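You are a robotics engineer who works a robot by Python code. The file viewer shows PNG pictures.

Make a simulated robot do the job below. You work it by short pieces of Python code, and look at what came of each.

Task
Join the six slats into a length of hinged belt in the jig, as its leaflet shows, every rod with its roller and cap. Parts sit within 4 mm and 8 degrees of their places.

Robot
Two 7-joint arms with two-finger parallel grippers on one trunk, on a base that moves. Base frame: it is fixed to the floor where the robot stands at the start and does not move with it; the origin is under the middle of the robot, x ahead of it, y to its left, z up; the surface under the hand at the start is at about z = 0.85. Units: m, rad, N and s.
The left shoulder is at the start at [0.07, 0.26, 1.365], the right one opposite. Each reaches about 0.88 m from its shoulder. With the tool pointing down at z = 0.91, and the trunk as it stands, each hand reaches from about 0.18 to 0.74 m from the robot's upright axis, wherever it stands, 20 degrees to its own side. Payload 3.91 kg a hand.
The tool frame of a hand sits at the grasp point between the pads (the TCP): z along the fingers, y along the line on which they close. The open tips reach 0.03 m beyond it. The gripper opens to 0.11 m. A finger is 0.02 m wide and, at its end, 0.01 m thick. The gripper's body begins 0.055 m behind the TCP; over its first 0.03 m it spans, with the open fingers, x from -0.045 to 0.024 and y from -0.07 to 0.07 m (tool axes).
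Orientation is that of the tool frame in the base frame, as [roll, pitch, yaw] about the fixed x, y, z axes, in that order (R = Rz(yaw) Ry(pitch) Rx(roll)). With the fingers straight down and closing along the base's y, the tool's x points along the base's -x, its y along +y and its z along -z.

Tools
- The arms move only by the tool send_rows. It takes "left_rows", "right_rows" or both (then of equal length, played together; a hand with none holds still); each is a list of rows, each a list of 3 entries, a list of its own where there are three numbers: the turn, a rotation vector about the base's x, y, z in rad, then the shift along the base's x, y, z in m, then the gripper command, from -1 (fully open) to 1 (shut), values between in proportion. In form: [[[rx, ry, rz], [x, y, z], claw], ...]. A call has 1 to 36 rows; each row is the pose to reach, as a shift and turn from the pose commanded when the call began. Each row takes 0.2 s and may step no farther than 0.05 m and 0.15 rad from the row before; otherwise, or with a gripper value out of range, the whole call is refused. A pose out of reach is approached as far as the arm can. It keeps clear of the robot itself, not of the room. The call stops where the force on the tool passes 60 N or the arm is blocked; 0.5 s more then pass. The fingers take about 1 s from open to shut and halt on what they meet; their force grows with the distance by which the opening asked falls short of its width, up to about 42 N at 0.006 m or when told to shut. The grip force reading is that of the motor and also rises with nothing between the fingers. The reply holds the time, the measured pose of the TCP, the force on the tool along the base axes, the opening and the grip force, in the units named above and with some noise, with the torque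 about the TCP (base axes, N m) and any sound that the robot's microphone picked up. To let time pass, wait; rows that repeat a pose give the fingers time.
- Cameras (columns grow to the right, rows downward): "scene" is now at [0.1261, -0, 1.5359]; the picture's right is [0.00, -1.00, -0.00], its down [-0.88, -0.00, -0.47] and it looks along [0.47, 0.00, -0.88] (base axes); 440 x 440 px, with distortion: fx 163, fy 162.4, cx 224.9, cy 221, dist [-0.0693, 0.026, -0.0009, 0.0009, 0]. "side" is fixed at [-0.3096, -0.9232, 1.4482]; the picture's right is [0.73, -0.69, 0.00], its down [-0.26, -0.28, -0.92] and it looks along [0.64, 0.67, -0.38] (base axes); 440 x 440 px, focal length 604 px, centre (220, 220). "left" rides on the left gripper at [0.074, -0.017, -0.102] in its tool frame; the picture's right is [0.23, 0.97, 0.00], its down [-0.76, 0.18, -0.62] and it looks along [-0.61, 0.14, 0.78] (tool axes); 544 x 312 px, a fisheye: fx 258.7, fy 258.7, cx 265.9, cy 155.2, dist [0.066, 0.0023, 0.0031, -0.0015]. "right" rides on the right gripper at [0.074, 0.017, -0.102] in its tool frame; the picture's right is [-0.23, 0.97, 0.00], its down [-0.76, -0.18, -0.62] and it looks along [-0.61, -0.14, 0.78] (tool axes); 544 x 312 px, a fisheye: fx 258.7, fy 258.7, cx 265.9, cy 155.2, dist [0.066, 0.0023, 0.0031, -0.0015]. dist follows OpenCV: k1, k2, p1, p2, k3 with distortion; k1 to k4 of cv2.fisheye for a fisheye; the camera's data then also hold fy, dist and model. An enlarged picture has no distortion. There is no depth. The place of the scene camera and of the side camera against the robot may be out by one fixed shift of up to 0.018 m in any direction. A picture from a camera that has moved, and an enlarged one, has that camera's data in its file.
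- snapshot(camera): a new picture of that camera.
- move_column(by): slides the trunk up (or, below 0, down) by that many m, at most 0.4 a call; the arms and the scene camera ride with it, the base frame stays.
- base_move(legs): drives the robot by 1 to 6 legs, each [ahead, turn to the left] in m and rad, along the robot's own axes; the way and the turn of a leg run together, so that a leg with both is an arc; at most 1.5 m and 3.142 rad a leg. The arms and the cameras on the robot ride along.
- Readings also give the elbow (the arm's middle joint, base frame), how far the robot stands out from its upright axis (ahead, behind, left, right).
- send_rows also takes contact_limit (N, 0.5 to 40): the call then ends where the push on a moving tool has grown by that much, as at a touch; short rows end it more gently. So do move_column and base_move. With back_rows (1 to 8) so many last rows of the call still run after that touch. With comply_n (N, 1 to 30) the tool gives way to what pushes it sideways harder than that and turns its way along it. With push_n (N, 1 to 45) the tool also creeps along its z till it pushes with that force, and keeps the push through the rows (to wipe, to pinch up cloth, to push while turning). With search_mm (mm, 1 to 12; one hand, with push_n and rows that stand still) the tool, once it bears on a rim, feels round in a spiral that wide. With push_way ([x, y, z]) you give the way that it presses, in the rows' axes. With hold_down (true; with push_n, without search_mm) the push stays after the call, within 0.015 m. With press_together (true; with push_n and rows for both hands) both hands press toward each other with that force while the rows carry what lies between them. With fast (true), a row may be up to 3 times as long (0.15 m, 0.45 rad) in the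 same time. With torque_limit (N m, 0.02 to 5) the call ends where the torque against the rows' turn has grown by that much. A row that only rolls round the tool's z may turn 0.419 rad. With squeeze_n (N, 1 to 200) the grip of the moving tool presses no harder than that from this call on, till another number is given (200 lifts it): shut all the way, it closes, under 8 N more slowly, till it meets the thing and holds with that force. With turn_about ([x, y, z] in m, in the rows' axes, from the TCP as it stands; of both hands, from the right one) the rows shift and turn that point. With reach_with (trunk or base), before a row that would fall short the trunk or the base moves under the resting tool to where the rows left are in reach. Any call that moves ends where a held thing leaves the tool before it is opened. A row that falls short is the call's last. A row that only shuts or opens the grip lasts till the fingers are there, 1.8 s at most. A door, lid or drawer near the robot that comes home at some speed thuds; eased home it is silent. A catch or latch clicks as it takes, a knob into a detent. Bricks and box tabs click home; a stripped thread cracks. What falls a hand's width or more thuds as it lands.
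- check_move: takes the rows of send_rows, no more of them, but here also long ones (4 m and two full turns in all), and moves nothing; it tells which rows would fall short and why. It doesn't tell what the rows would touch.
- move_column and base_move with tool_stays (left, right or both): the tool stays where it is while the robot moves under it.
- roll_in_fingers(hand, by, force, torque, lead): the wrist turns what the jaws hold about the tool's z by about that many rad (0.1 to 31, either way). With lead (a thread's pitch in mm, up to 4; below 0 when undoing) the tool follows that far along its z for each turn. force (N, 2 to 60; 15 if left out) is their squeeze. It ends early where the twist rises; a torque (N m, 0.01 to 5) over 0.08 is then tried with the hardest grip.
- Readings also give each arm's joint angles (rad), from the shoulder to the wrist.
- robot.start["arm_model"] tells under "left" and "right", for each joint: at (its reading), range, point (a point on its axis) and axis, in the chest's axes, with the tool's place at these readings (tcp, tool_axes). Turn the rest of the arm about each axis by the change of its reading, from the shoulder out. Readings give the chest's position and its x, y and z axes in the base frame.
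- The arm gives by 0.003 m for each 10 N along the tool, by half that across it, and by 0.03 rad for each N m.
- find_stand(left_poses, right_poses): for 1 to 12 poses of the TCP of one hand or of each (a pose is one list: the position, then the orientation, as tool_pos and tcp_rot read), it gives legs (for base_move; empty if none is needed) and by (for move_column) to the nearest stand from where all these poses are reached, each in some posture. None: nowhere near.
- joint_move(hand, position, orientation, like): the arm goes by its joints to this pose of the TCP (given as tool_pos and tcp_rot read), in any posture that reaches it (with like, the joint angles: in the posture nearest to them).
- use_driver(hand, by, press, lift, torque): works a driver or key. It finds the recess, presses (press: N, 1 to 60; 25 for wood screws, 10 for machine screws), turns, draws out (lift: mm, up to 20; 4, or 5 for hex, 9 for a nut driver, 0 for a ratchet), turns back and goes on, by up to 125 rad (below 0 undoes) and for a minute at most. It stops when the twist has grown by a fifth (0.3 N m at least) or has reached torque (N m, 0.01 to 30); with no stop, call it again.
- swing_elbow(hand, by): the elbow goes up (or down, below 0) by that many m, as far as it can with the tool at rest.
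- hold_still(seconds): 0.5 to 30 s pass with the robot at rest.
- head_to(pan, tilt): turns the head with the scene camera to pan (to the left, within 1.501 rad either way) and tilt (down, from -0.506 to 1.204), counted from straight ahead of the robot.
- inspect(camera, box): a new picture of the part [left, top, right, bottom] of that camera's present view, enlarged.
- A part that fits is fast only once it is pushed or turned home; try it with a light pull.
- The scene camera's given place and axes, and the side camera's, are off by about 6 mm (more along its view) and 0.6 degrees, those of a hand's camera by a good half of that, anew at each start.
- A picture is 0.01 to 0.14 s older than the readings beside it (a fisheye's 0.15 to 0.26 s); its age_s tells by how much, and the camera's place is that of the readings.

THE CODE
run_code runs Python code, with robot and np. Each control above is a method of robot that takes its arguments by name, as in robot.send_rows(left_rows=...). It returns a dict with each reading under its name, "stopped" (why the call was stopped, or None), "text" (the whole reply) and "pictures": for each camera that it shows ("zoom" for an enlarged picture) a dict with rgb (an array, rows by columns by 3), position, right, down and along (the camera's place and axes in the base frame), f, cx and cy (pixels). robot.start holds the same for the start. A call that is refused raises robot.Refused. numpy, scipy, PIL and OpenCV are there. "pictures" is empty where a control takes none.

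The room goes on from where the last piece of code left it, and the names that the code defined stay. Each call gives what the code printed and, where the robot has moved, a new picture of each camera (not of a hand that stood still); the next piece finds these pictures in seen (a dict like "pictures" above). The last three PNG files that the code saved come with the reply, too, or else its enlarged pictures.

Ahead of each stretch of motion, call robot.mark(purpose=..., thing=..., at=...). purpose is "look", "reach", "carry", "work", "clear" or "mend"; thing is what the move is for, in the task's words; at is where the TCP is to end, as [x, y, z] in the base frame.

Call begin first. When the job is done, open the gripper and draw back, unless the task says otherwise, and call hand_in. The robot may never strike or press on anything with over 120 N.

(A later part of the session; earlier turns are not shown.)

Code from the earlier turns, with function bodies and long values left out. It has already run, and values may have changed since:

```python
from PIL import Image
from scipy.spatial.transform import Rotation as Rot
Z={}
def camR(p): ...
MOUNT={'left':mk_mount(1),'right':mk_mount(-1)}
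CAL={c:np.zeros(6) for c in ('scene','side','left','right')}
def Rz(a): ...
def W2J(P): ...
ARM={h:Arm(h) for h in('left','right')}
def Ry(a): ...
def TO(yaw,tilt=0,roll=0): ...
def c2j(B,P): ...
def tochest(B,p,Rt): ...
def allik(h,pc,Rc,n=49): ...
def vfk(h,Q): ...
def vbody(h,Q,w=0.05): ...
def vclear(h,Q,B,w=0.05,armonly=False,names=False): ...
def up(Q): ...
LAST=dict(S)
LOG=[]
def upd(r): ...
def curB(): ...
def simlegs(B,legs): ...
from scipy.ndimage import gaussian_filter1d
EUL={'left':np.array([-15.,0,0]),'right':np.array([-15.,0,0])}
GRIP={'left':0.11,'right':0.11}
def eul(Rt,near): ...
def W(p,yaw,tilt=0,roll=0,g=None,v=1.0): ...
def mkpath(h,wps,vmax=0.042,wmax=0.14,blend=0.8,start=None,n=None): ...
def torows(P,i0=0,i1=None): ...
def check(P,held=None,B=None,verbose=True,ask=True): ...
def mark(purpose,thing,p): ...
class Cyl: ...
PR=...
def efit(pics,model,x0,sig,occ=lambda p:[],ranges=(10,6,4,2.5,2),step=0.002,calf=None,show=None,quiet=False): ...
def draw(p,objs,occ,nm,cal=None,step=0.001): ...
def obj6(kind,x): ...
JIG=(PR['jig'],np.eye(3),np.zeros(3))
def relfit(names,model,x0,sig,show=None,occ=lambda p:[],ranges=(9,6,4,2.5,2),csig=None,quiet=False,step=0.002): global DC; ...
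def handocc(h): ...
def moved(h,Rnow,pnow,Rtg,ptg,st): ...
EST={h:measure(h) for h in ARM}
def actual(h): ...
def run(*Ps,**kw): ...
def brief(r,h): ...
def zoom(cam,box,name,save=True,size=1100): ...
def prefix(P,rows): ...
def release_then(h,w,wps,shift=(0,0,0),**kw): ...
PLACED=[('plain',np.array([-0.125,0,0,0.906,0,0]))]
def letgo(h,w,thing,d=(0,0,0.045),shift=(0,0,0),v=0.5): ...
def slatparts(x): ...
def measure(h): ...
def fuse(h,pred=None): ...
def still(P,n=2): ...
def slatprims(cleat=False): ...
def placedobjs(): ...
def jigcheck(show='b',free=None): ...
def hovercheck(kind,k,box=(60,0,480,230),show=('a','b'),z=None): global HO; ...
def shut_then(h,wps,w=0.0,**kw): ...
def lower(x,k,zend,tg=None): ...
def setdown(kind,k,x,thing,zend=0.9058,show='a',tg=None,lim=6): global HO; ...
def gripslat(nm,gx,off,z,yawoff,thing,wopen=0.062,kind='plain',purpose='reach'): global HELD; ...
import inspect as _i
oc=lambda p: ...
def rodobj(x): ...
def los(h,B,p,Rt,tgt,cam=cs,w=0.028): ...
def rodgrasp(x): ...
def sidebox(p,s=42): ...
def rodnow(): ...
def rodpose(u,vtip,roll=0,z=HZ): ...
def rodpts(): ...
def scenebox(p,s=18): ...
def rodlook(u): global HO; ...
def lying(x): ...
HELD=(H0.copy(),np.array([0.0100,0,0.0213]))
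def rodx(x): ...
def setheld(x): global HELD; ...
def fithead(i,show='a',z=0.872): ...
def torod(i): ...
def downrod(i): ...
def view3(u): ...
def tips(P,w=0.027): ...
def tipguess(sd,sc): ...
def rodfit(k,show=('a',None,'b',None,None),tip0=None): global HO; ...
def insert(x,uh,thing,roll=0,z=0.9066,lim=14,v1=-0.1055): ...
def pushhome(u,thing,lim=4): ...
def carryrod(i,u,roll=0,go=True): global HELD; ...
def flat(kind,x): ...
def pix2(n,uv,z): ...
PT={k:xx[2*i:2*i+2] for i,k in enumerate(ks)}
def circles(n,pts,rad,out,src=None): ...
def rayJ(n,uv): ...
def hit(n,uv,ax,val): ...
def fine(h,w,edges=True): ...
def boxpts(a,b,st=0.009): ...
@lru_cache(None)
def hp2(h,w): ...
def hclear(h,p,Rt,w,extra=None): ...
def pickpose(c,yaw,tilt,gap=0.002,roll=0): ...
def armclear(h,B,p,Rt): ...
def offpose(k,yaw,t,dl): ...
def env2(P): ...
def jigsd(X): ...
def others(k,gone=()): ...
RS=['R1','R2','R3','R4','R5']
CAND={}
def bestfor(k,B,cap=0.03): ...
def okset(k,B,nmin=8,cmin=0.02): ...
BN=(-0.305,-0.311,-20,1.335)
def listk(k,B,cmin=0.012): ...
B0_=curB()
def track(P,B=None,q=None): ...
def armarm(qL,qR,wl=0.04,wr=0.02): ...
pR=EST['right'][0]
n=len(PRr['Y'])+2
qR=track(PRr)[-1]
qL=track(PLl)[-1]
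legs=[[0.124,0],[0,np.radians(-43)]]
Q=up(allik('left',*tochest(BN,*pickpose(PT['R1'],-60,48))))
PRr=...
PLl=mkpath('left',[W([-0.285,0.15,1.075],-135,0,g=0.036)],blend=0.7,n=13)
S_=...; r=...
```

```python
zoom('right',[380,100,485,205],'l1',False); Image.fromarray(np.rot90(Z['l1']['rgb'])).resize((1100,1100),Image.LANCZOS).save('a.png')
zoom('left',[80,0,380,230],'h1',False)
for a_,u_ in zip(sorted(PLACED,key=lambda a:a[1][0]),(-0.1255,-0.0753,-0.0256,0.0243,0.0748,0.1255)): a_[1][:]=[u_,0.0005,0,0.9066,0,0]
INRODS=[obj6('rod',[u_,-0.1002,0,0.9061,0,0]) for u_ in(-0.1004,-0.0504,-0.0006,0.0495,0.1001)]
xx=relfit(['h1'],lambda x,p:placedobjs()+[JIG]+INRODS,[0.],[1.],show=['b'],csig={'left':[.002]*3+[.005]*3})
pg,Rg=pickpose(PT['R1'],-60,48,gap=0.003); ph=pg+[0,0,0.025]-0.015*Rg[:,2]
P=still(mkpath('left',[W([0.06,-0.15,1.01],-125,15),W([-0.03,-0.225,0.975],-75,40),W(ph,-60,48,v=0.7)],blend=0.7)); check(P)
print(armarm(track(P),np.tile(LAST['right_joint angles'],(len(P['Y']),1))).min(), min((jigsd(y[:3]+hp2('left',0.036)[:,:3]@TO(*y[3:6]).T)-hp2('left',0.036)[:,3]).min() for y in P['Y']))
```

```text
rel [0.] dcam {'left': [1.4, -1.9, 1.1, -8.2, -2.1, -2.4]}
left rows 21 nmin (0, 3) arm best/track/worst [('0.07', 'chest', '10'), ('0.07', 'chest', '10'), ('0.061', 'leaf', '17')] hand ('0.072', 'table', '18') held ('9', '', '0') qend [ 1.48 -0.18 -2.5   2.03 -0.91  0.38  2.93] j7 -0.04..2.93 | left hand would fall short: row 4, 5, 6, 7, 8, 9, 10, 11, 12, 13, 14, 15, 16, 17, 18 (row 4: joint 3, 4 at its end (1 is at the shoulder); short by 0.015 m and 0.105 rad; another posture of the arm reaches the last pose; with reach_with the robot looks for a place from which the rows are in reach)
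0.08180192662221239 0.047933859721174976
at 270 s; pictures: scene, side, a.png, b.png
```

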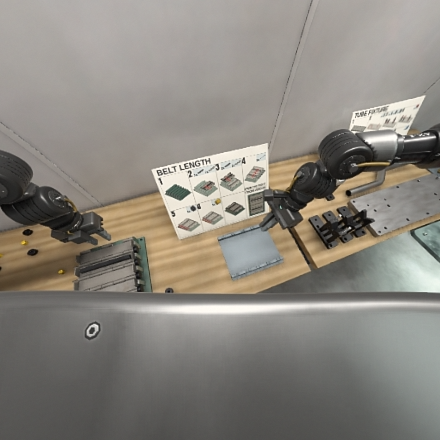

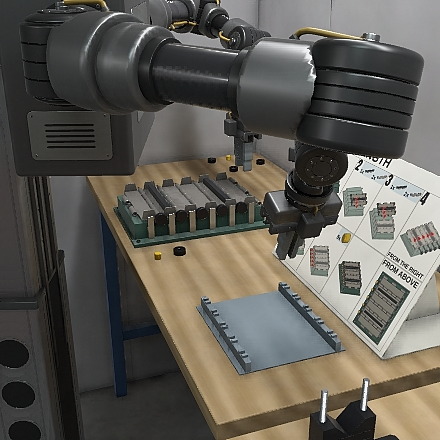

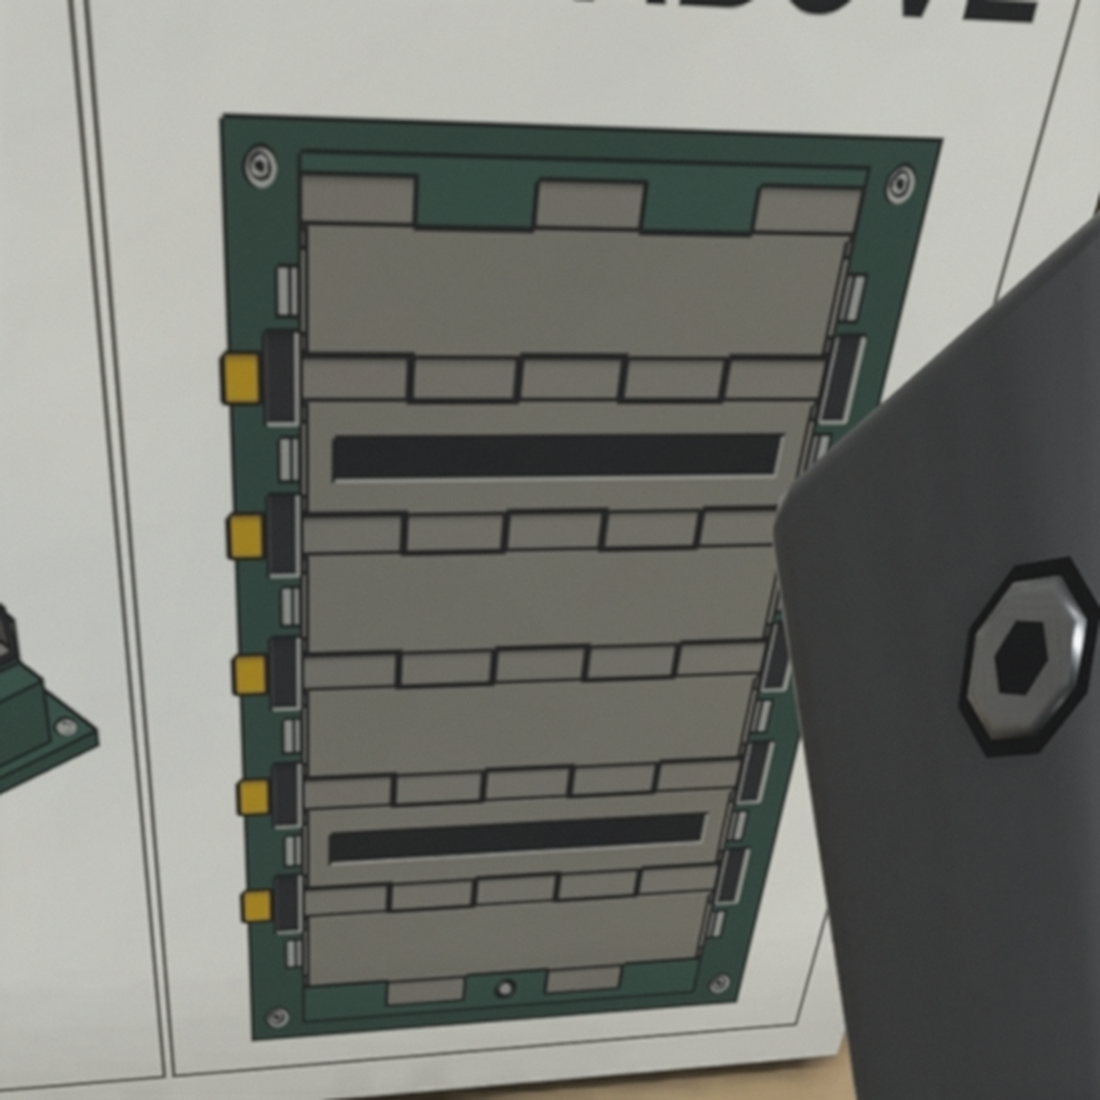

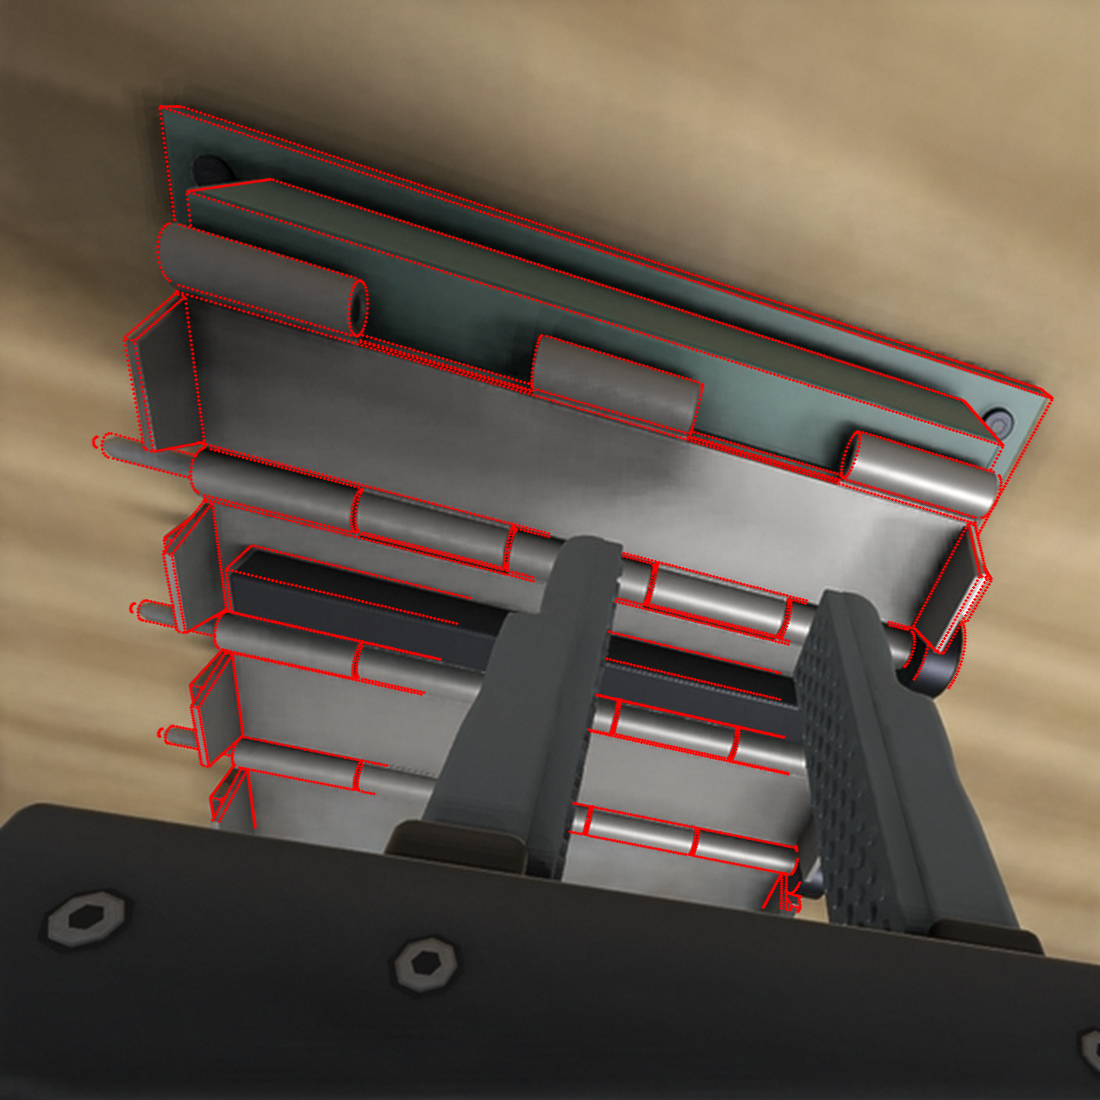

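```python
def LR(yaw,lx,ly): return Rot.from_rotvec(np.radians([-ly,lx,0])).as_matrix()@TO(yaw)
def toL(Rt,near):
    b=-Rt[:,2]; a=np.degrees(np.arccos(np.clip(b[2],-1,1))); n=np.hypot(b[0],b[1]); lx,ly=(a*b[0]/n,a*b[1]/n) if n>1e-9 else (0,0)
    return np.array([eul(Rot.from_rotvec(np.radians([-ly,lx,0])).as_matrix().T@Rt,[near,0,0])[0],lx,ly])
def WL(p,yaw,az=0,lean=0,g=None,v=1.0): return dict(x=np.r_[p,yaw,lean*np.cos(np.radians(az)),lean*np.sin(np.radians(az))].astype(float),g=g,v=v)
def WR(p,Rt,near,g=None,v=1.0): return dict(x=np.r_[p,toL(Rt,near)],g=g,v=v)
def mk2(h,wps,vmax=0.042,wmax=0.14,blend=0.7,start=None,n=None):
    p0,R0=start or actual(h); X=[np.r_[p0,toL(R0,EUL[h][0]),GRIP[h]]]; V=[]
    for w in wps: X.append(np.r_[w['x'],X[-1][6] if w['g'] is None else w['g']]); V.append(w['v'])
    D=[X[0][None]]
    for a,b,v in zip(X[:-1],X[1:],V):
        Rs=Rot.from_matrix([LR(*(a+(b-a)*s)[3:6]) for s in np.linspace(0,1,11)]); ang=(Rs[1:]*Rs[:-1].inv()).magnitude().sum()
        c=max(np.linalg.norm(b[:3]-a[:3])/(vmax*v),ang/(wmax*min(1,v*1.5)),abs(b[6]-a[6])/0.025,0.05); m=max(int(np.ceil(c*20)),1)
        D.append(a+(b-a)*np.linspace(0,1,m+1)[1:,None])
    D=np.vstack(D); k=int(blend*20*2.5)
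    if k>0:
        D=np.vstack([np.tile(D[0],(k,1)),D,np.tile(D[-1],(k,1))]); D=gaussian_filter1d(D,blend*20,axis=0,mode='nearest',truncate=2.5); D=D[k//2:len(D)-k//2]
    N=n or int(np.ceil((len(D)-1)/20)); idx=np.linspace(0,len(D)-1,N+1)[1:]
    Y=np.array([np.interp(idx,np.arange(len(D)),D[:,j]) for j in range(7)]).T; Y[-1]=X[-1]
    for y in Y: y[3:6]=eul(LR(*y[3:6]),[y[3],0,0])
    return dict(h=h,p0=p0,R0=R0,Y=Y)
def chk2(P,gone=(),qo=None,held=None):
    h=P['h']; o='right' if h=='left' else 'left'; Q=track(P); B=curB(); ns=[len(up(allik(h,*tochest(B,y[:3],TO(*y[3:6]))))) for y in P['Y']]
    qo=np.tile(LAST[o+'_joint angles'],(len(Q),1)) if qo is None else qo; aa=armarm(Q,qo) if h=='left' else armarm(qo,Q)
    hc=(9,); 
    for i,y in enumerate(P['Y']):
        w=round(max(y[6],0.004 if held is None else held),3); Rt=TO(*y[3:6]); H=hp2(h,w); X=y[:3]+H[:,:3]@Rt.T
        c=hclear(h,y[:3],Rt,w,{j:(PT[j],0.014 if j[0]=='R' else 0.0075,0.012 if j[0]=='R' else 0.014) for j in PT if j not in gone and j not in DONE}); hc=min(hc,(round(c[0]*1e3,1),c[1],i),(round((jigsd(X)-H[:,3]).min()*1e3,1),'jig',i))
    ac=min((round(a[1]*1e3),a[3],i) for i,y in enumerate(P['Y']) for a in[armclear(h,B,y[:3],TO(*y[3:6]))] if a[0])
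    txt=robot.check_move(**{h+'_rows':torows(P,0,36)})['text']
    print(h,'rows',len(Q),'nmin',min(ns),int(np.argmin(ns)),'hand',*hc,'arm',*ac,'arms %.0f'%(aa.min()*1e3),'j7 %.2f..%.2f'%(Q[:,6].min(),Q[:,6].max()),'|',txt)
    return Q
DONE=[]
P=still(mk2('left',[WL([0.07,-0.12,0.985],-135,-20,28),WL([-0.02,-0.215,0.96],-85,-50,44),WL(ph,-60,-60,48,v=0.7)])); Q=chk2(P,gone=['R1'])
```

```text
left rows 22 nmin 8 2 hand 9 arm 60 leaf 19 arms 109 j7 -0.06..2.86 | every row is in reach
at 270 s; pictures: scene, side
```

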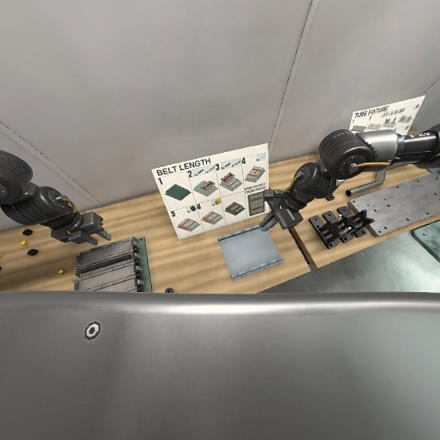

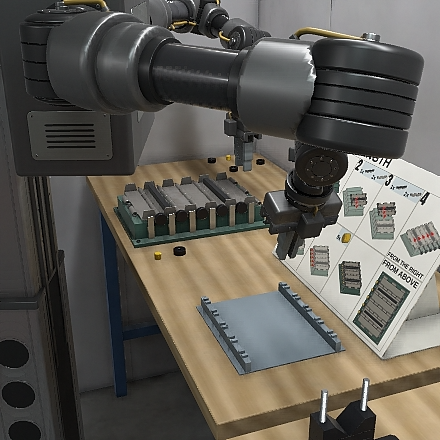

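```python
src=_i.getsource(chk2).replace('hc=(9,);','hc=(999,);'); exec(src)
Q=chk2(P,gone=['R1'])
PR['roller']=[Cyl((0,0,0),2,0.0138,0.0057,[(-0.0057,0.0135),(0.0057,0.0135),(0.0057,0.004),(-0.0057,0.004)])]
PR['cap']=[Cyl((0,0,0),2,0.0073,0.0069,[(-0.0069,0.0073),(0.0069,0.0066)])]
def flat(kind,x): return (PR[kind],np.eye(3),np.array([x[0],x[1],0.8557 if kind=='roller' else 0.8569]))
def KIND(k): return 'roller' if k[0]=='R' else 'cap'
def handbox(h,p,s=60):
    Rm,tm=MOUNT[h]; t,Rt=EST[h]; q=(Rt@Rm).T@(np.array(p)-t-Rt@tm); th=np.arctan2(np.hypot(q[0],q[1]),q[2]); rd=th*(1+0.066*th**2+0.0023*th**4); n=np.hypot(q[0],q[1])
    c=(265.9+258.7*rd*q[0]/n,155.2+258.7*rd*q[1]/n); return [max(0,c[0]-s),max(0,c[1]-s),min(544,c[0]+s),min(312,c[1]+s)]
def fitflat(k,show='a',s=60,rg=(24,14,8,4,2.5),x0=None):
    x0=PT[k] if x0 is None else x0; zoom('left',handbox('left',np.r_[x0,0.856],s),'h1',False)
    x=efit(['h1'],lambda x,p:[flat(KIND(k),x)],x0,[.004,.004],ranges=rg,step=0.0008,show=[show]); print(k,'hand cam',x,'before',PT[k]); return x
mark('reach','roller 1',pg); r=run(P); xr=fitflat('R1')
zoom('side',sidebox(np.r_[PT['R1'],0.875],26),'d1',False); draw(Z['d1'],[flat('roller',PT['R1']),(fine('left',LAST['left_grip_width']),*EST['left'][::-1])],[],'b')
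```

```text
left rows 22 nmin 8 2 hand 25.1 jig 5 arm 60 leaf 19 arms 109 j7 -0.06..2.86 | every row is in reach
 t=274.6 stop: None F [-0.2 -0.6  0.1] T [ 0.    0.   -0.03] w 0.0359 gf 0.1 q [ 1.33 -0.02 -2.23  2.02 -1.28  0.31  2.88] elb [ 0.179 -0.238  1.223] zc 1.3338 []
  at [-0.0682 -0.2084  0.9153] [-60.06  47.9   -0.03] innov [-0.7 -0.7 -0.5 -0.1 -0.  -0. ] to go mm [0.7 0.7 0.5]
fit [-0.0817 -0.1857] sd [0. 0.] n 167 rms 0.64
R1 hand cam [-0.0817 -0.1857] before [-0.0809 -0.1847]
at 275 s; pictures: scene, left, side, a.png, b.png
```

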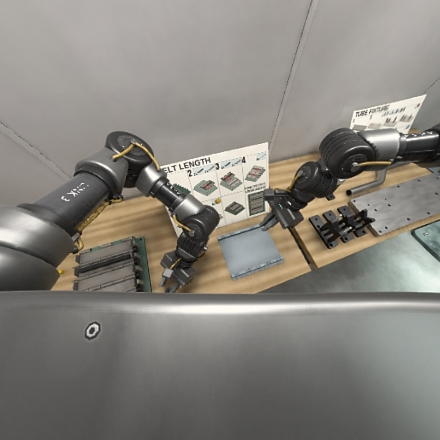

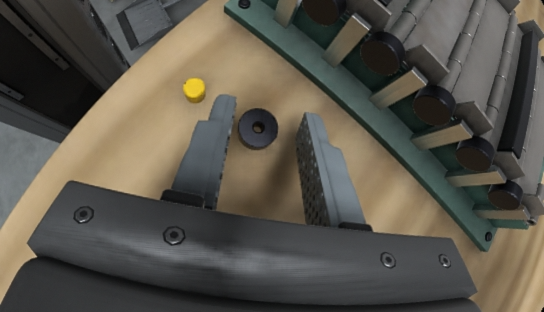

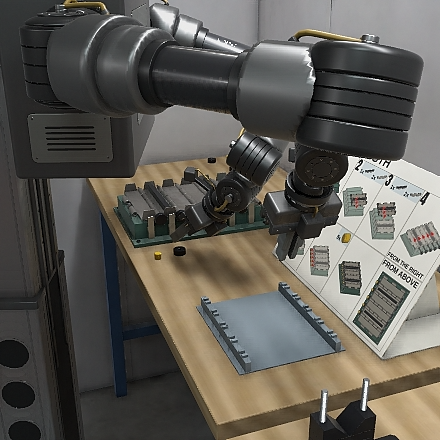

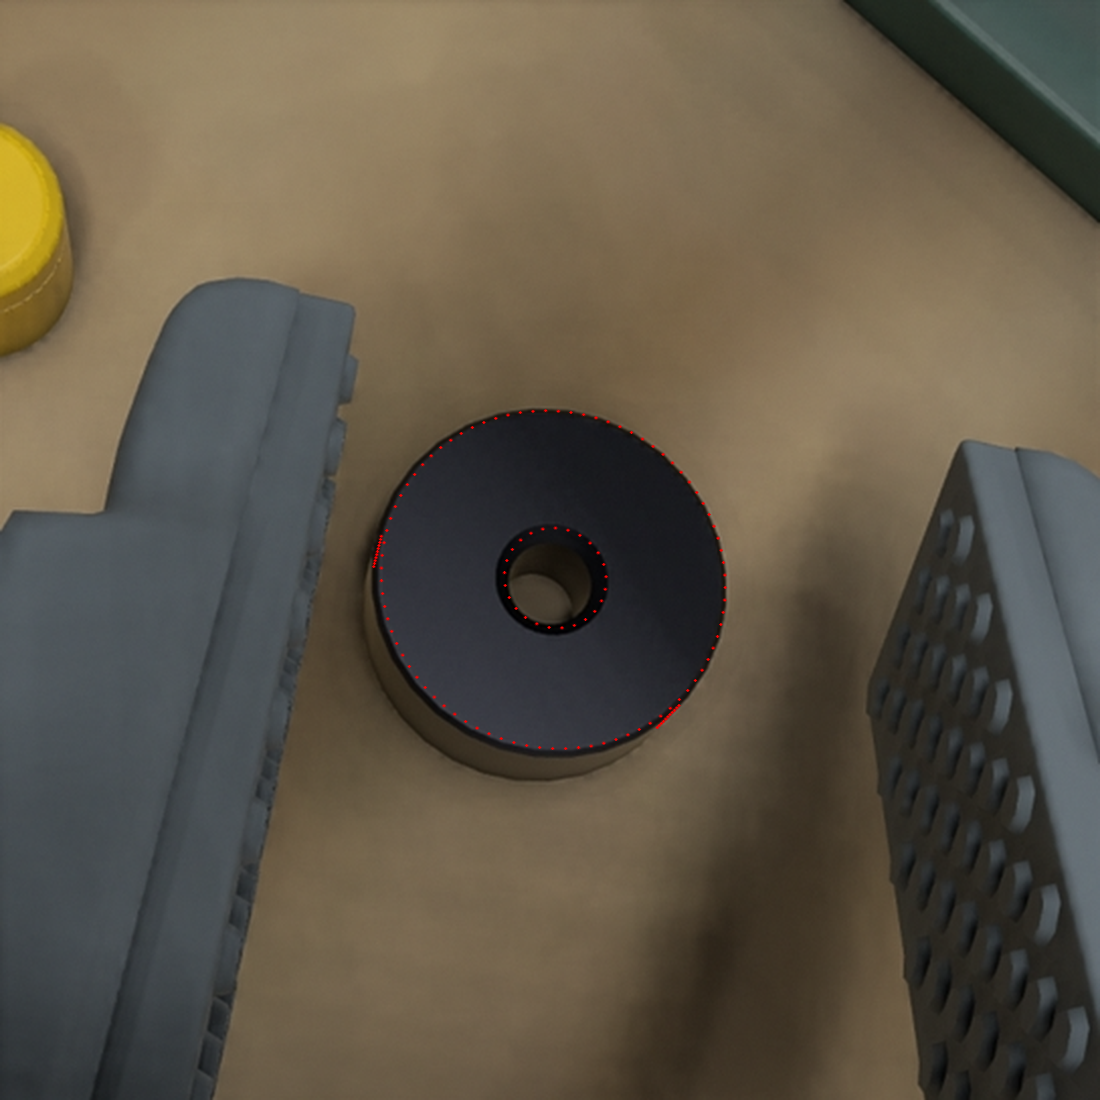

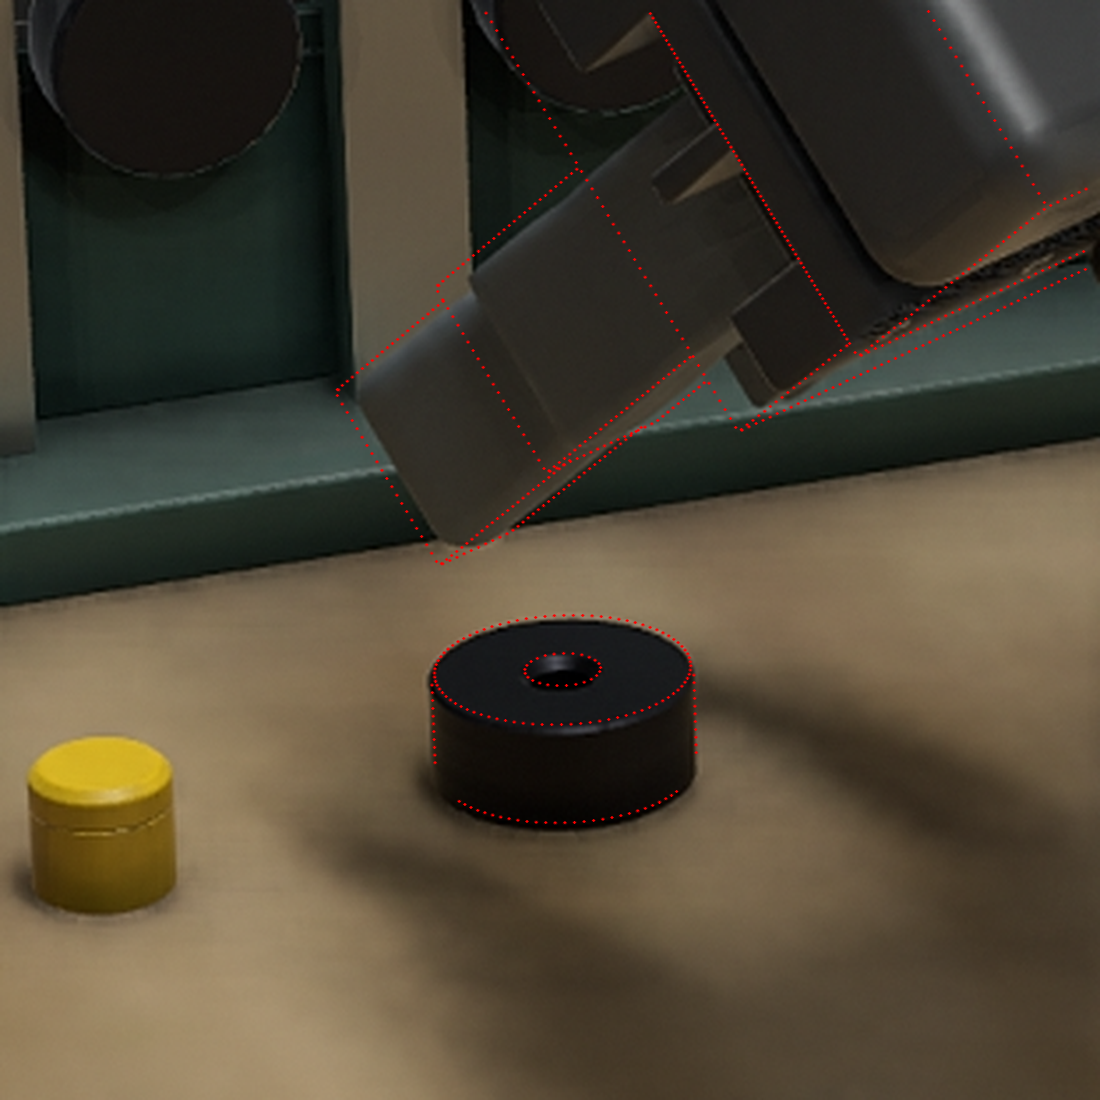

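```python
PR['roller']=[Cyl((0,0,0),2,0.014,0.0057,[(-0.0057,0.014),(0.0057,0.0139),(0.0057,0.0044),(-0.0057,0.0044)])]
PR['cap']=[Cyl((0,0,0),2,0.0074,0.0069,[(-0.0069,0.0074),(0.0069,0.0068),(0.006,0.0074)])]
NAME={k:('roller ' if k[0]=='R' else 'cap ')+k[1] for k in PT}
def descend(k,xy,yaw,tilt,gap=0.002,dl=0,purpose='reach'):
    p,Rt=pickpose(xy,yaw,tilt,gap); p=p+dl*Rt[:,1]*np.sign(-Rt[0,1])
    P=still(mk2('left',[WR(p+[0,0,0.014]-0.004*Rt[:,2],Rt,yaw,v=0.16),WR(p,Rt,yaw,v=0.12)],blend=0.3),1); mark(purpose,NAME[k],p); r=run(P,contact_limit=5)
    x=fitflat(k,x0=xy,rg=(14,8,4,2.5)); t,Rt=EST['left']; c=t+Rt@[-0.0103,0,0.03]; print('corner-axis mm: along %.1f across %.1f height %.1f'%(((c[:2]-x)@Rz(np.radians(yaw))[:2,0])*-1e3,((c[:2]-x)@Rz(np.radians(yaw))[:2,1])*1e3,(c[2]-0.85)*1e3)); return x
xr=fitflat('R1',show=None)
xr=descend('R1',xr,-60,48)
zoom('side',sidebox(np.r_[PT['R1'],0.87],20),'d1',False); draw(Z['d1'],[flat('roller',xr),(fine('left',LAST['left_grip_width']),*EST['left'][::-1])],[],'b')
```

```text
fit [-0.0818 -0.1861] sd [0. 0.] n 223 rms 0.42
R1 hand cam [-0.0818 -0.1861] before [-0.0809 -0.1847]
 t=276.7 stop: None F [ 0.2 -0.3  0.8] T [-0.02 -0.01 -0.03] w 0.0359 gf 0.1 q [ 1.25 -0.03 -2.31  1.92 -1.25  0.25  2.82] elb [ 0.166 -0.236  1.198] zc 1.3362 []
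  at [-0.0736 -0.1983  0.8783] [-60.18  47.9   -0.09] innov [ 0.5  1.1 -1.4 -0.1  0.  -0.1] to go mm [-0.5 -1.1  1.4]
fit [-0.0801 -0.1842] sd [0. 0.] n 221 rms 0.64
R1 hand cam [-0.0801 -0.1842] before [-0.0809 -0.1847]
corner-axis mm: along -0.2 across -1.4 height 0.5
at 277 s; pictures: scene, left, side, a.png, b.png
```

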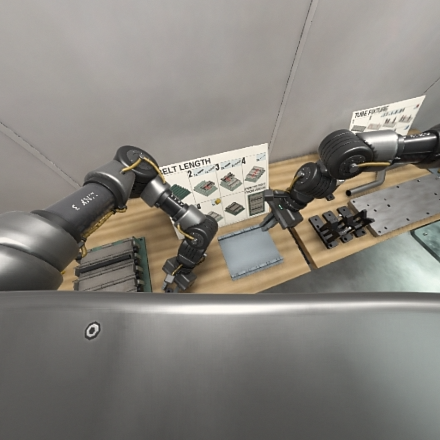

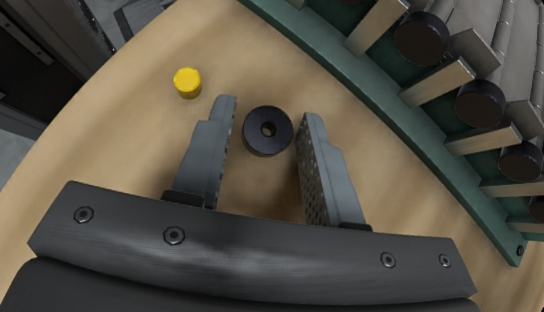

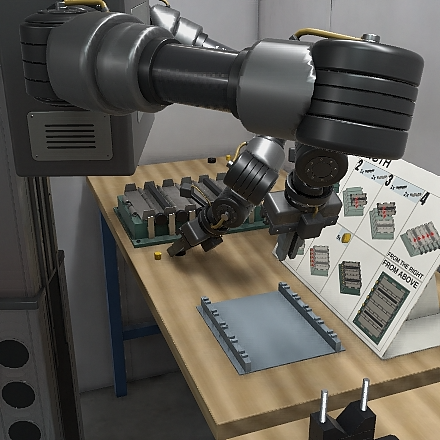

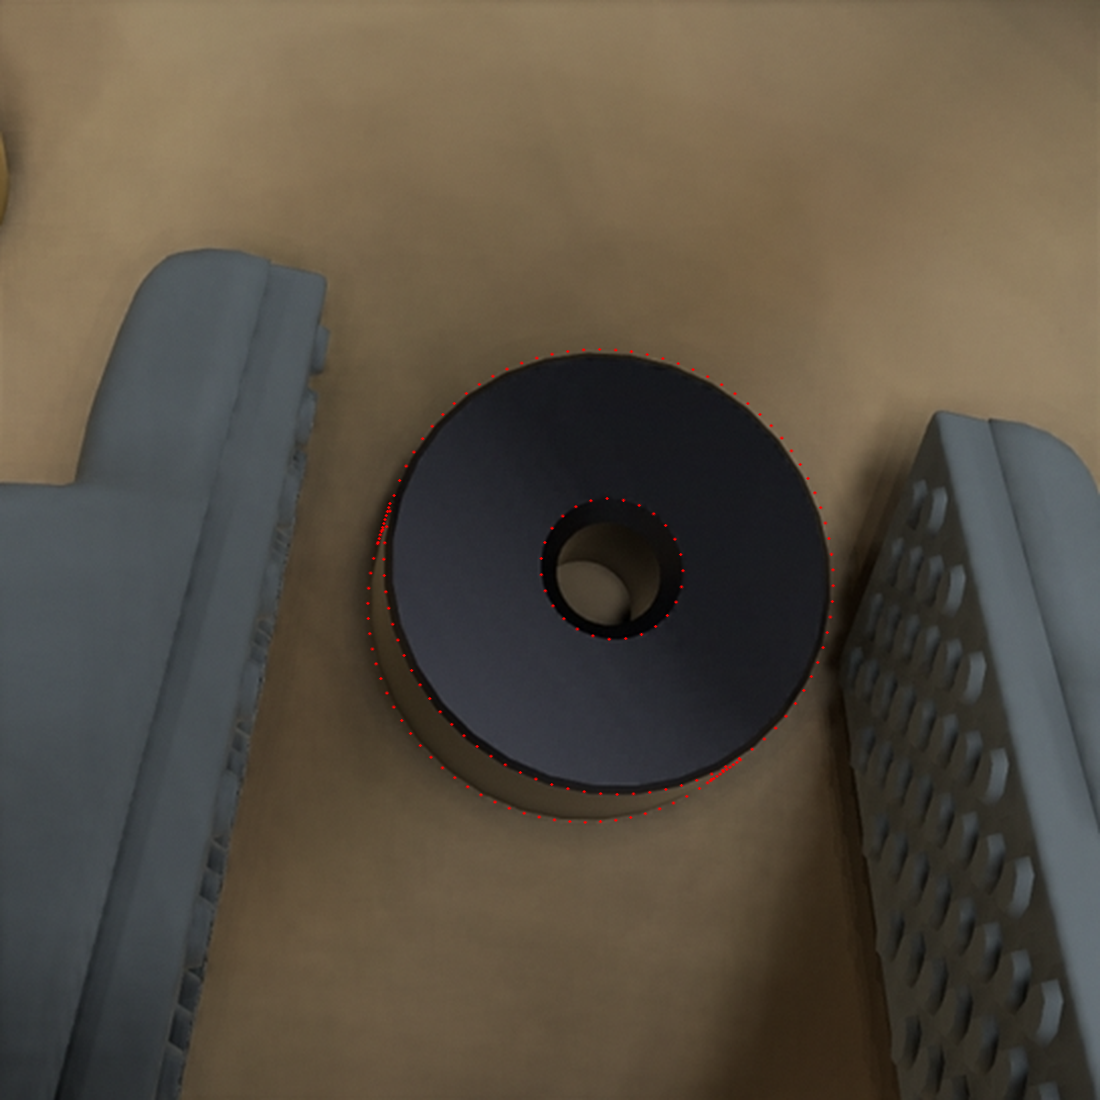

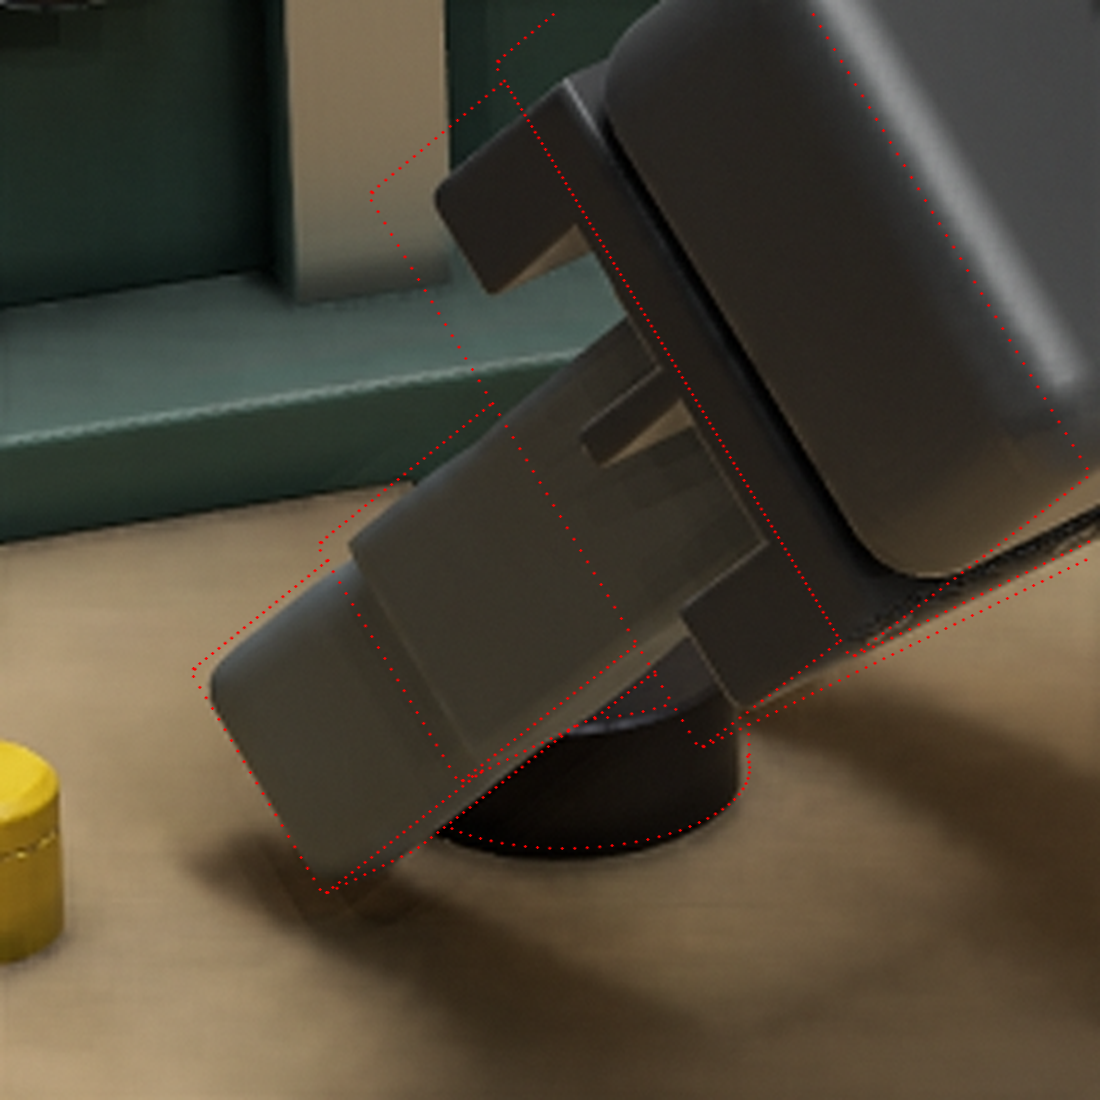

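```python
r=robot.inspect(camera='left',box=[200,60,320,180]); print(r['text'][:900]); 
p=Z['h1']; print('used',W2J(p['position']),'raw',W2J(p['raw'][0]),np.degrees(Rot.from_matrix(p['raw'][1]@camR(p).T).as_rotvec()))
D=[]
for i in range(8):
    q=robot.inspect(camera='left',box=[200,60,320,180])['pictures']['zoom']; D.append(W2J(q['position']))
print(np.mean(D,0),np.std(D,0)); print(MOUNT['left'],CAL)
```

```text
4.30 times; it has an f, cx and cy of its own
used [-0.0754 -0.2296  1.0017] raw [-0.0764 -0.2309  1.0017] [ 0.0053  0.028  -0.0042]
[-0.0764 -0.2309  1.0017] [0. 0. 0.]
(array([[ 0.2278, -0.7621, -0.6061],
       [ 0.9737,  0.1783,  0.1418],
       [ 0.    , -0.6225,  0.7826]]), array([ 0.074 , -0.0173, -0.1022])) {'scene': array([ 0.0044,  0.0059,  0.0064, -0.0052,  0.0124, -0.0091]), 'side': array([ 0.0061,  0.0124, -0.0037, -0.0029, -0.0085,  0.003 ]), 'left': array([-0.0006, -0.0024,  0.0087,  0.0029, -0.0004, -0.0073]), 'right': array([ 0.0026, -0.0021,  0.0042,  0.0035,  0.005 , -0.0055])}
at 277 s; pictures: 479_zoom.png, 480_zoom.png, 481_zoom.png
```

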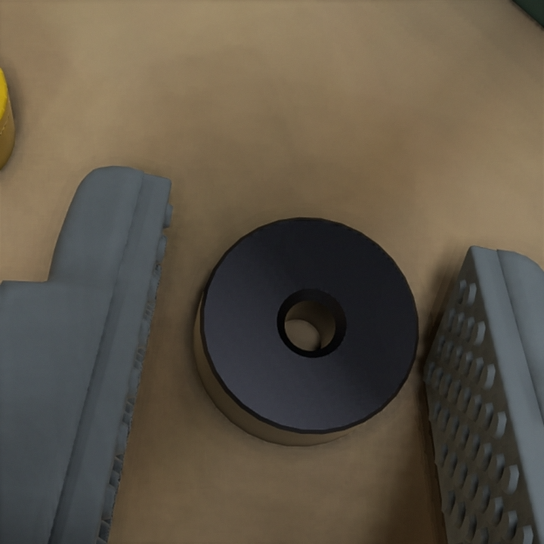

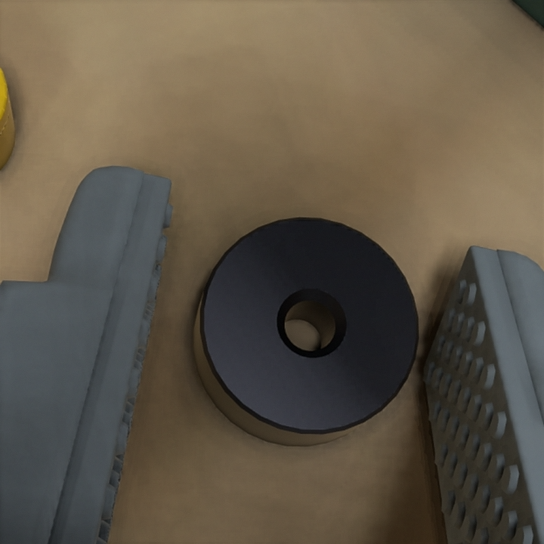

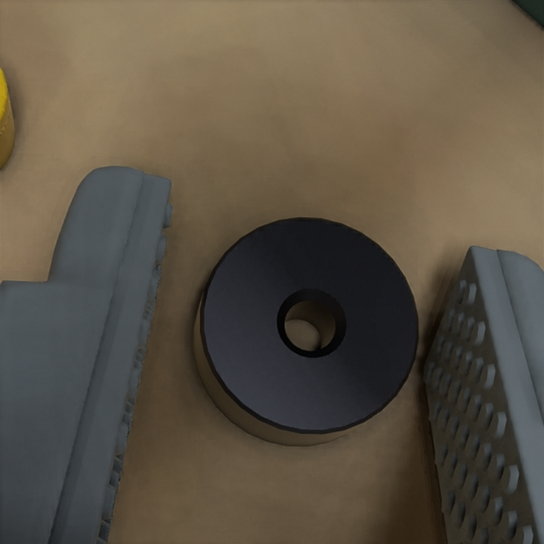

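```python
A=np.array([r['left_tool_pos'] for r in LOG if 140<r['clock']<262]); print('idle left tcp sd',A.std(0)*1e3,len(A)); print(np.round((A[:14]-A.mean(0))*1e3,1).tolist())
A=np.array([r['robot x, y, heading'] for r in LOG if 140<r['clock']<262]); print('base sd',A.std(0)*1e3)
A=np.array([r['chest position'] for r in LOG if 140<r['clock']<262]); print('chest sd',A.std(0)*1e3)
for n,p in Z.items():
    if 'raw' in p: print(n,p['cam'],np.round((W2J(p['raw'][0])-W2J(p['position']))*1e3,1),end='; ')
print(); print(W2J(seen['left']['position']),seen['left'].get('age_s'))
o=vfk('left',np.array([LAST['left_joint angles']])); Rc=np.array(LAST['chest axes']).T; print('fk',W2J(np.array(LAST['chest position'])+Rc@o['T'][0]),'reading',EST['left'][0])
for r in LOG[-6:]:
    o=vfk('left',np.array([r['left_joint angles']])); Rc=np.array(r['chest axes']).T; print(r['clock'],np.round((W2J(np.array(r['chest position'])+Rc@o['T'][0])-W2J(r['left_tool_pos']))*1e3,1))
```

```text
idle left tcp sd [1.0952 0.2153 0.2952] 33
[[-1.1, -0.2, 0.0], [-1.0, -0.1, 0.0], [-1.0, -0.1, -0.1], [-1.2, -0.3, 0.1], [-1.1, -0.1, 0.0], [-1.1, 0.0, -0.1], [-1.2, 0.0, 0.0], [-1.2, -0.3, 0.1], [-1.0, -0.2, 0.1], [-0.9, 0.1, -0.2], [-1.0, 0.1, -0.1], [-1.1, 0.1, -0.1], [-1.2, -0.1, 0.0], [-1.1, 0.2, -0.1]]
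base sd [0.0171 0.     0.3428]
chest sd [0.5499 0.6122 2.3197]
h1 left [-1.  -1.3 -0. ]; h2 right [ 1.2 -1.  -1.7]; h3 left [-2.  -0.7 -0.3]; h1w left [-0.7 -0.7 -0.4]; h1b left [-0.2  1.4  0.2]; lsmall left [-0.5  0.6 -0.8]; hC1 left [-0.3 -0.2 -0.6]; lwall left [-1.1  0.2 -2. ]; hP3 left [-2.2 -0.1  1.2]; h2b left [-0.9  0.   1. ]; hP1 left [-0.7  0.6 -0.6]; h4 left [-1.5 -0.6 -0.6]; h5 left [-1.5 -0.6 -0.6]; l1 right [-0.5  0.   0.5]; l2 right [ 0.6 -1.7 -1.9]; rj right [ 0.6 -1.7 -1.9]; back right [ 0.3 -1.1  0.1]; back2 right [ 1.2 -0.3 -0.8]; 
[-0.0764 -0.2309  1.0017] 0.226
fk [-0.0752 -0.1999  0.8785] reading [-0.0736 -0.1983  0.8783]
261.8 [ 0.2 -0.5 -0.7]
264.7 [0.9 0.1 0.4]
268.4 [-1.   0.5 -0.4]
269.8 [-1.  -0.2  0.4]
274.6 [1. 1. 1.]
276.7 [-1.7 -1.6  0.2]
at 277 s; pictures: none, as the robot has not moved
```

```python
UH={1:-0.1004,2:-0.0504,3:-0.0006,4:0.0495,5:0.1001}; AZ=0.9061; VT=0.1243
HH={'roller':0.0057,'cap':0.0069}
def grabheld(k,xy):
    global HELD
    t,Rt=EST['left']; c=Rt.T@(flat(KIND(k),xy)[2]-t); c[1]=0; a=Rt.T@[0,0,1.]; a[1]=0; a/=np.linalg.norm(a); b=np.array([0,1.,0]); HELD=(np.c_[np.cross(b,a),b,a],c); print('held',c,a)
def partnow():
    t,Rt=EST['left']; return Rt@HELD[0],t+Rt@HELD[1]
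def placepose(kind,u,vface,z=AZ,phi=0,Rn=None):
    a=HELD[0][:,2]; Rt=Ry(np.radians(phi))@TO(-90,np.degrees(np.arctan2(a[0],-a[2]))-90) if Rn is None else Rn
    w=np.cross(Rt@a,[0,1,0]); Rt=Rot.from_rotvec(w).as_matrix()@Rt
    return np.array([u,vface+HH[kind],z])-Rt@HELD[1],Rt
def backpose(j,gap=0.0,tilt=58):
    Rt=TO(270,tilt); return np.array([UH[j],-0.1114-gap,0.9058])-Rt@[0.0097,0,0.0297],Rt
def pad(P,n0,N):
    h=P['h']; y0=np.r_[P['p0'],eul(P['R0'],EUL[h]),GRIP[h]]; P=prefix(P,[y0]*n0) if n0 else P; return still(P,N-len(P['Y'])) if N>len(P['Y']) else P
def shut2(wps,**kw):
    p0,R0=EST['left']; e=eul(R0,EUL['left']); g0=GRIP['left']; GRIP['left']=0.0; P=mk2('left',wps,**kw); GRIP['left']=g0; return prefix(P,[np.r_[p0,e,0.0]])
grabheld('R1',xr); p0,R0=EST['left']
pp,Rp=placepose('roller',UH[5],VT+0.008)
PL=shut2([WR(p0+[0.004,-0.002,0.034],R0,-60,v=0.25),WR(p0+[0.045,-0.01,0.046],R0,-60,v=0.25),WL([0.05,-0.15,0.99],-66,-40,40,v=0.7),WL([0.12,0.02,1.0],-80,20,25),WL([0.11,0.17,0.985],-90,80,38),WR(pp+[0,0.014,0.012],Rp,-90,v=0.6),WR(pp,Rp,-90,v=0.25)])
pb,Rb=backpose(5)
PR_=mk2('right',[WL([0.03,-0.33,0.985],270,-90,45,v=0.9),WR(pb+[0,-0.03,0.006],Rb,270,v=0.8),WR(pb+[0,-0.006,0],Rb,270,v=0.3),WR(pb,Rb,270,v=0.1)])
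N=len(PL['Y'])+2; print(N,len(PR_['Y'])); still(PL); PR_=pad(PR_,N-len(PR_['Y'])-1,N)
QL=track(PL); QR=track(PR_); chk2(PL,gone=['R1'],qo=QR,held=0.028); chk2(PR_,gone=['R1'],qo=QL); print(np.round(armarm(QL,QR),2))
```

```text
held [-0.0064  0.      0.0267] [ 0.742   0.     -0.6704]
30 18
left rows 30 nmin 8 15 hand 17.4 C1 0 arm 56 leaf 0 arms 112 j7 0.23..2.86 | every row is in reach
right rows 30 nmin 20 0 hand -2.2 jig 28 arm 26 leaf 25 arms 112 j7 -2.13..-1.91 | right hand would fall short: row 17, 18, 19, 20, 21, 22, 23, 24, 25, 26, 27, 28, 29, 30 (row 17: the arm would meet the other arm; short by 0.012 m and 0.017 rad; the last pose is in reach with the trunk moved by -0.4 m; with reach_with the robot looks for a place from which the rows are in reach)
[0.13 0.13 0.13 0.12 0.12 0.11 0.11 0.11 0.12 0.13 0.16 0.19 0.21 0.23 0.25 0.27 0.29 0.31 0.31 0.31 0.31 0.31 0.32 0.33 0.33 0.33 0.33 0.32 0.32
 0.32]
at 277 s; pictures: scene, side
```

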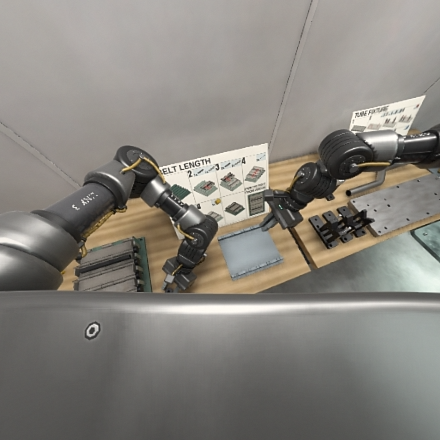

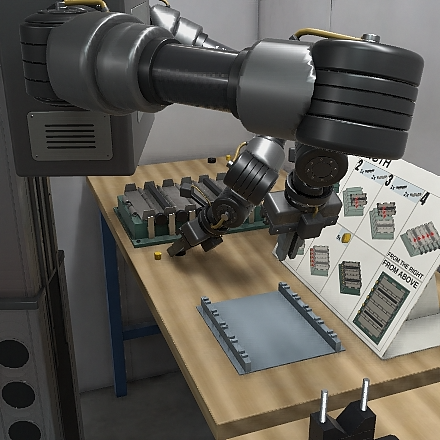

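```python
txt=robot.check_move(left_rows=torows(PL),right_rows=torows(PR_))['text']; print(txt)
def partfit(k,j,show=('a','b','c'),cams=('left','scene','side'),dx=(0,0,0),rg=(10,7,4,2.5,2)):
    kind=KIND(k); Ro,po=partnow(); a=Ro[:,2]; x0=np.r_[po+dx,np.degrees(a[0]),np.degrees(a[2])]; print('pred',np.round(x0,4)); u=UH[j]; names=[]
    def part(x):
        a=np.array([np.radians(x[3]),1,np.radians(x[4])]); a/=np.linalg.norm(a); b=np.cross(a,[0,0,1.]); b/=np.linalg.norm(b); return (PR[kind],np.c_[b,np.cross(a,b),a],np.array(x[:3]))
    if 'left' in cams: zoom('left',handbox('left',po,85),'h1',False); names.append('h1')
    if 'scene' in cams: zoom('scene',scenebox([u,0.122,0.906],16),'s1',False); names.append('s1')
    if 'side' in cams: zoom('side',sidebox([u,0.12,0.91],20),'d1',False); names.append('d1')
    HL=handocc('left'); HR=handocc('right'); nb=[obj6(k_,a_) for k_,a_ in PLACED if abs(a_[0]-u)<0.13]
    rod=lambda x:obj6('rod',[x[5],-0.1012+x[6],0,AZ,0,0])
    x=relfit(names,lambda x,p:[part(x),rod(x),JIG]+nb+[r_ for i,r_ in enumerate(INRODS) if i+1!=j]+ONROD,np.r_[x0,u,0],[.002,.002,.002,1.5,1.5,.0005,.0007],occ=lambda p:[] if p['cam']=='left' else [HL,HR],show=list(show),ranges=rg,step=0.001,csig={'scene':[.003]*3+[.003]*3,'left':[.0015]*3+[.003]*3})
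    print('face v %.4f  du %.1f dz %.1f mm'%(x[1]-HH[kind],(x[0]-x[5])*1e3,(x[2]-AZ)*1e3)); global XP; XP=part(x); return x
ONROD=[]; INRODS=[obj6('rod',[UH[j],-0.1012,0,AZ,0,0]) for j in range(1,6)]
if 'short' not in txt:
    mark('carry','roller 1',pp); r=run(PL,PR_)
    if not r['stopped']: x=partfit('R1',5)
```

```text
every row is in reach
 t=283.3 stop: None F [-0.4  0.4 -1. ] T [-0.01 -0.01 -0.02] w 0.0266 gf 41.9 q [ 1.62  1.74 -2.45  1.55 -0.6   0.72  0.21] elb [-0.07   0.281  1.314] zc 1.3408 []
  at [0.1003 0.1606 0.9228] [-89.8  -41.6   -0.15] innov [ 0.2 -0.   1.2  0.5  0.1  0.1] to go mm [-0.2  0.  -1.2]
 t=283.3 stop: None F [ 0.8 -1.7  0.3] T [-0.04  0.01 -0.05] w 0.0072 gf 0.0 q [ 0.98 -0.25 -1.79  1.17 -0.44  0.11 -2.26] elb [-0.009 -0.562  1.133] zc 1.3408 []
  at [ 0.0991 -0.1425  0.9125] [269.57  57.93  -0.44] innov [-1.  -0.8 -0.8 -0.1  0.2 -0.1] to go mm [1.  0.8 0.8]
pred [ 0.1003  0.1381  0.9071 -0.1029  0.5039]
rel [ 0.0978  0.1363  0.9059 -0.6104  0.8831  0.1009  0.0004] dcam {'left': [-3.5, -0.9, 0.9, -1.0, 6.2, 2.5], 'scene': [-1.0, -1.5, -1.1, 1.2, 1.7, -2.0], 'side': [-0.4, 0.8, -0.5, 0.3, 0.5, 0.8]}
face v 0.1306  du -3.2 dz -0.2 mm
at 283 s; pictures: scene, right, left, side, a.png, b.png, c.png
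```

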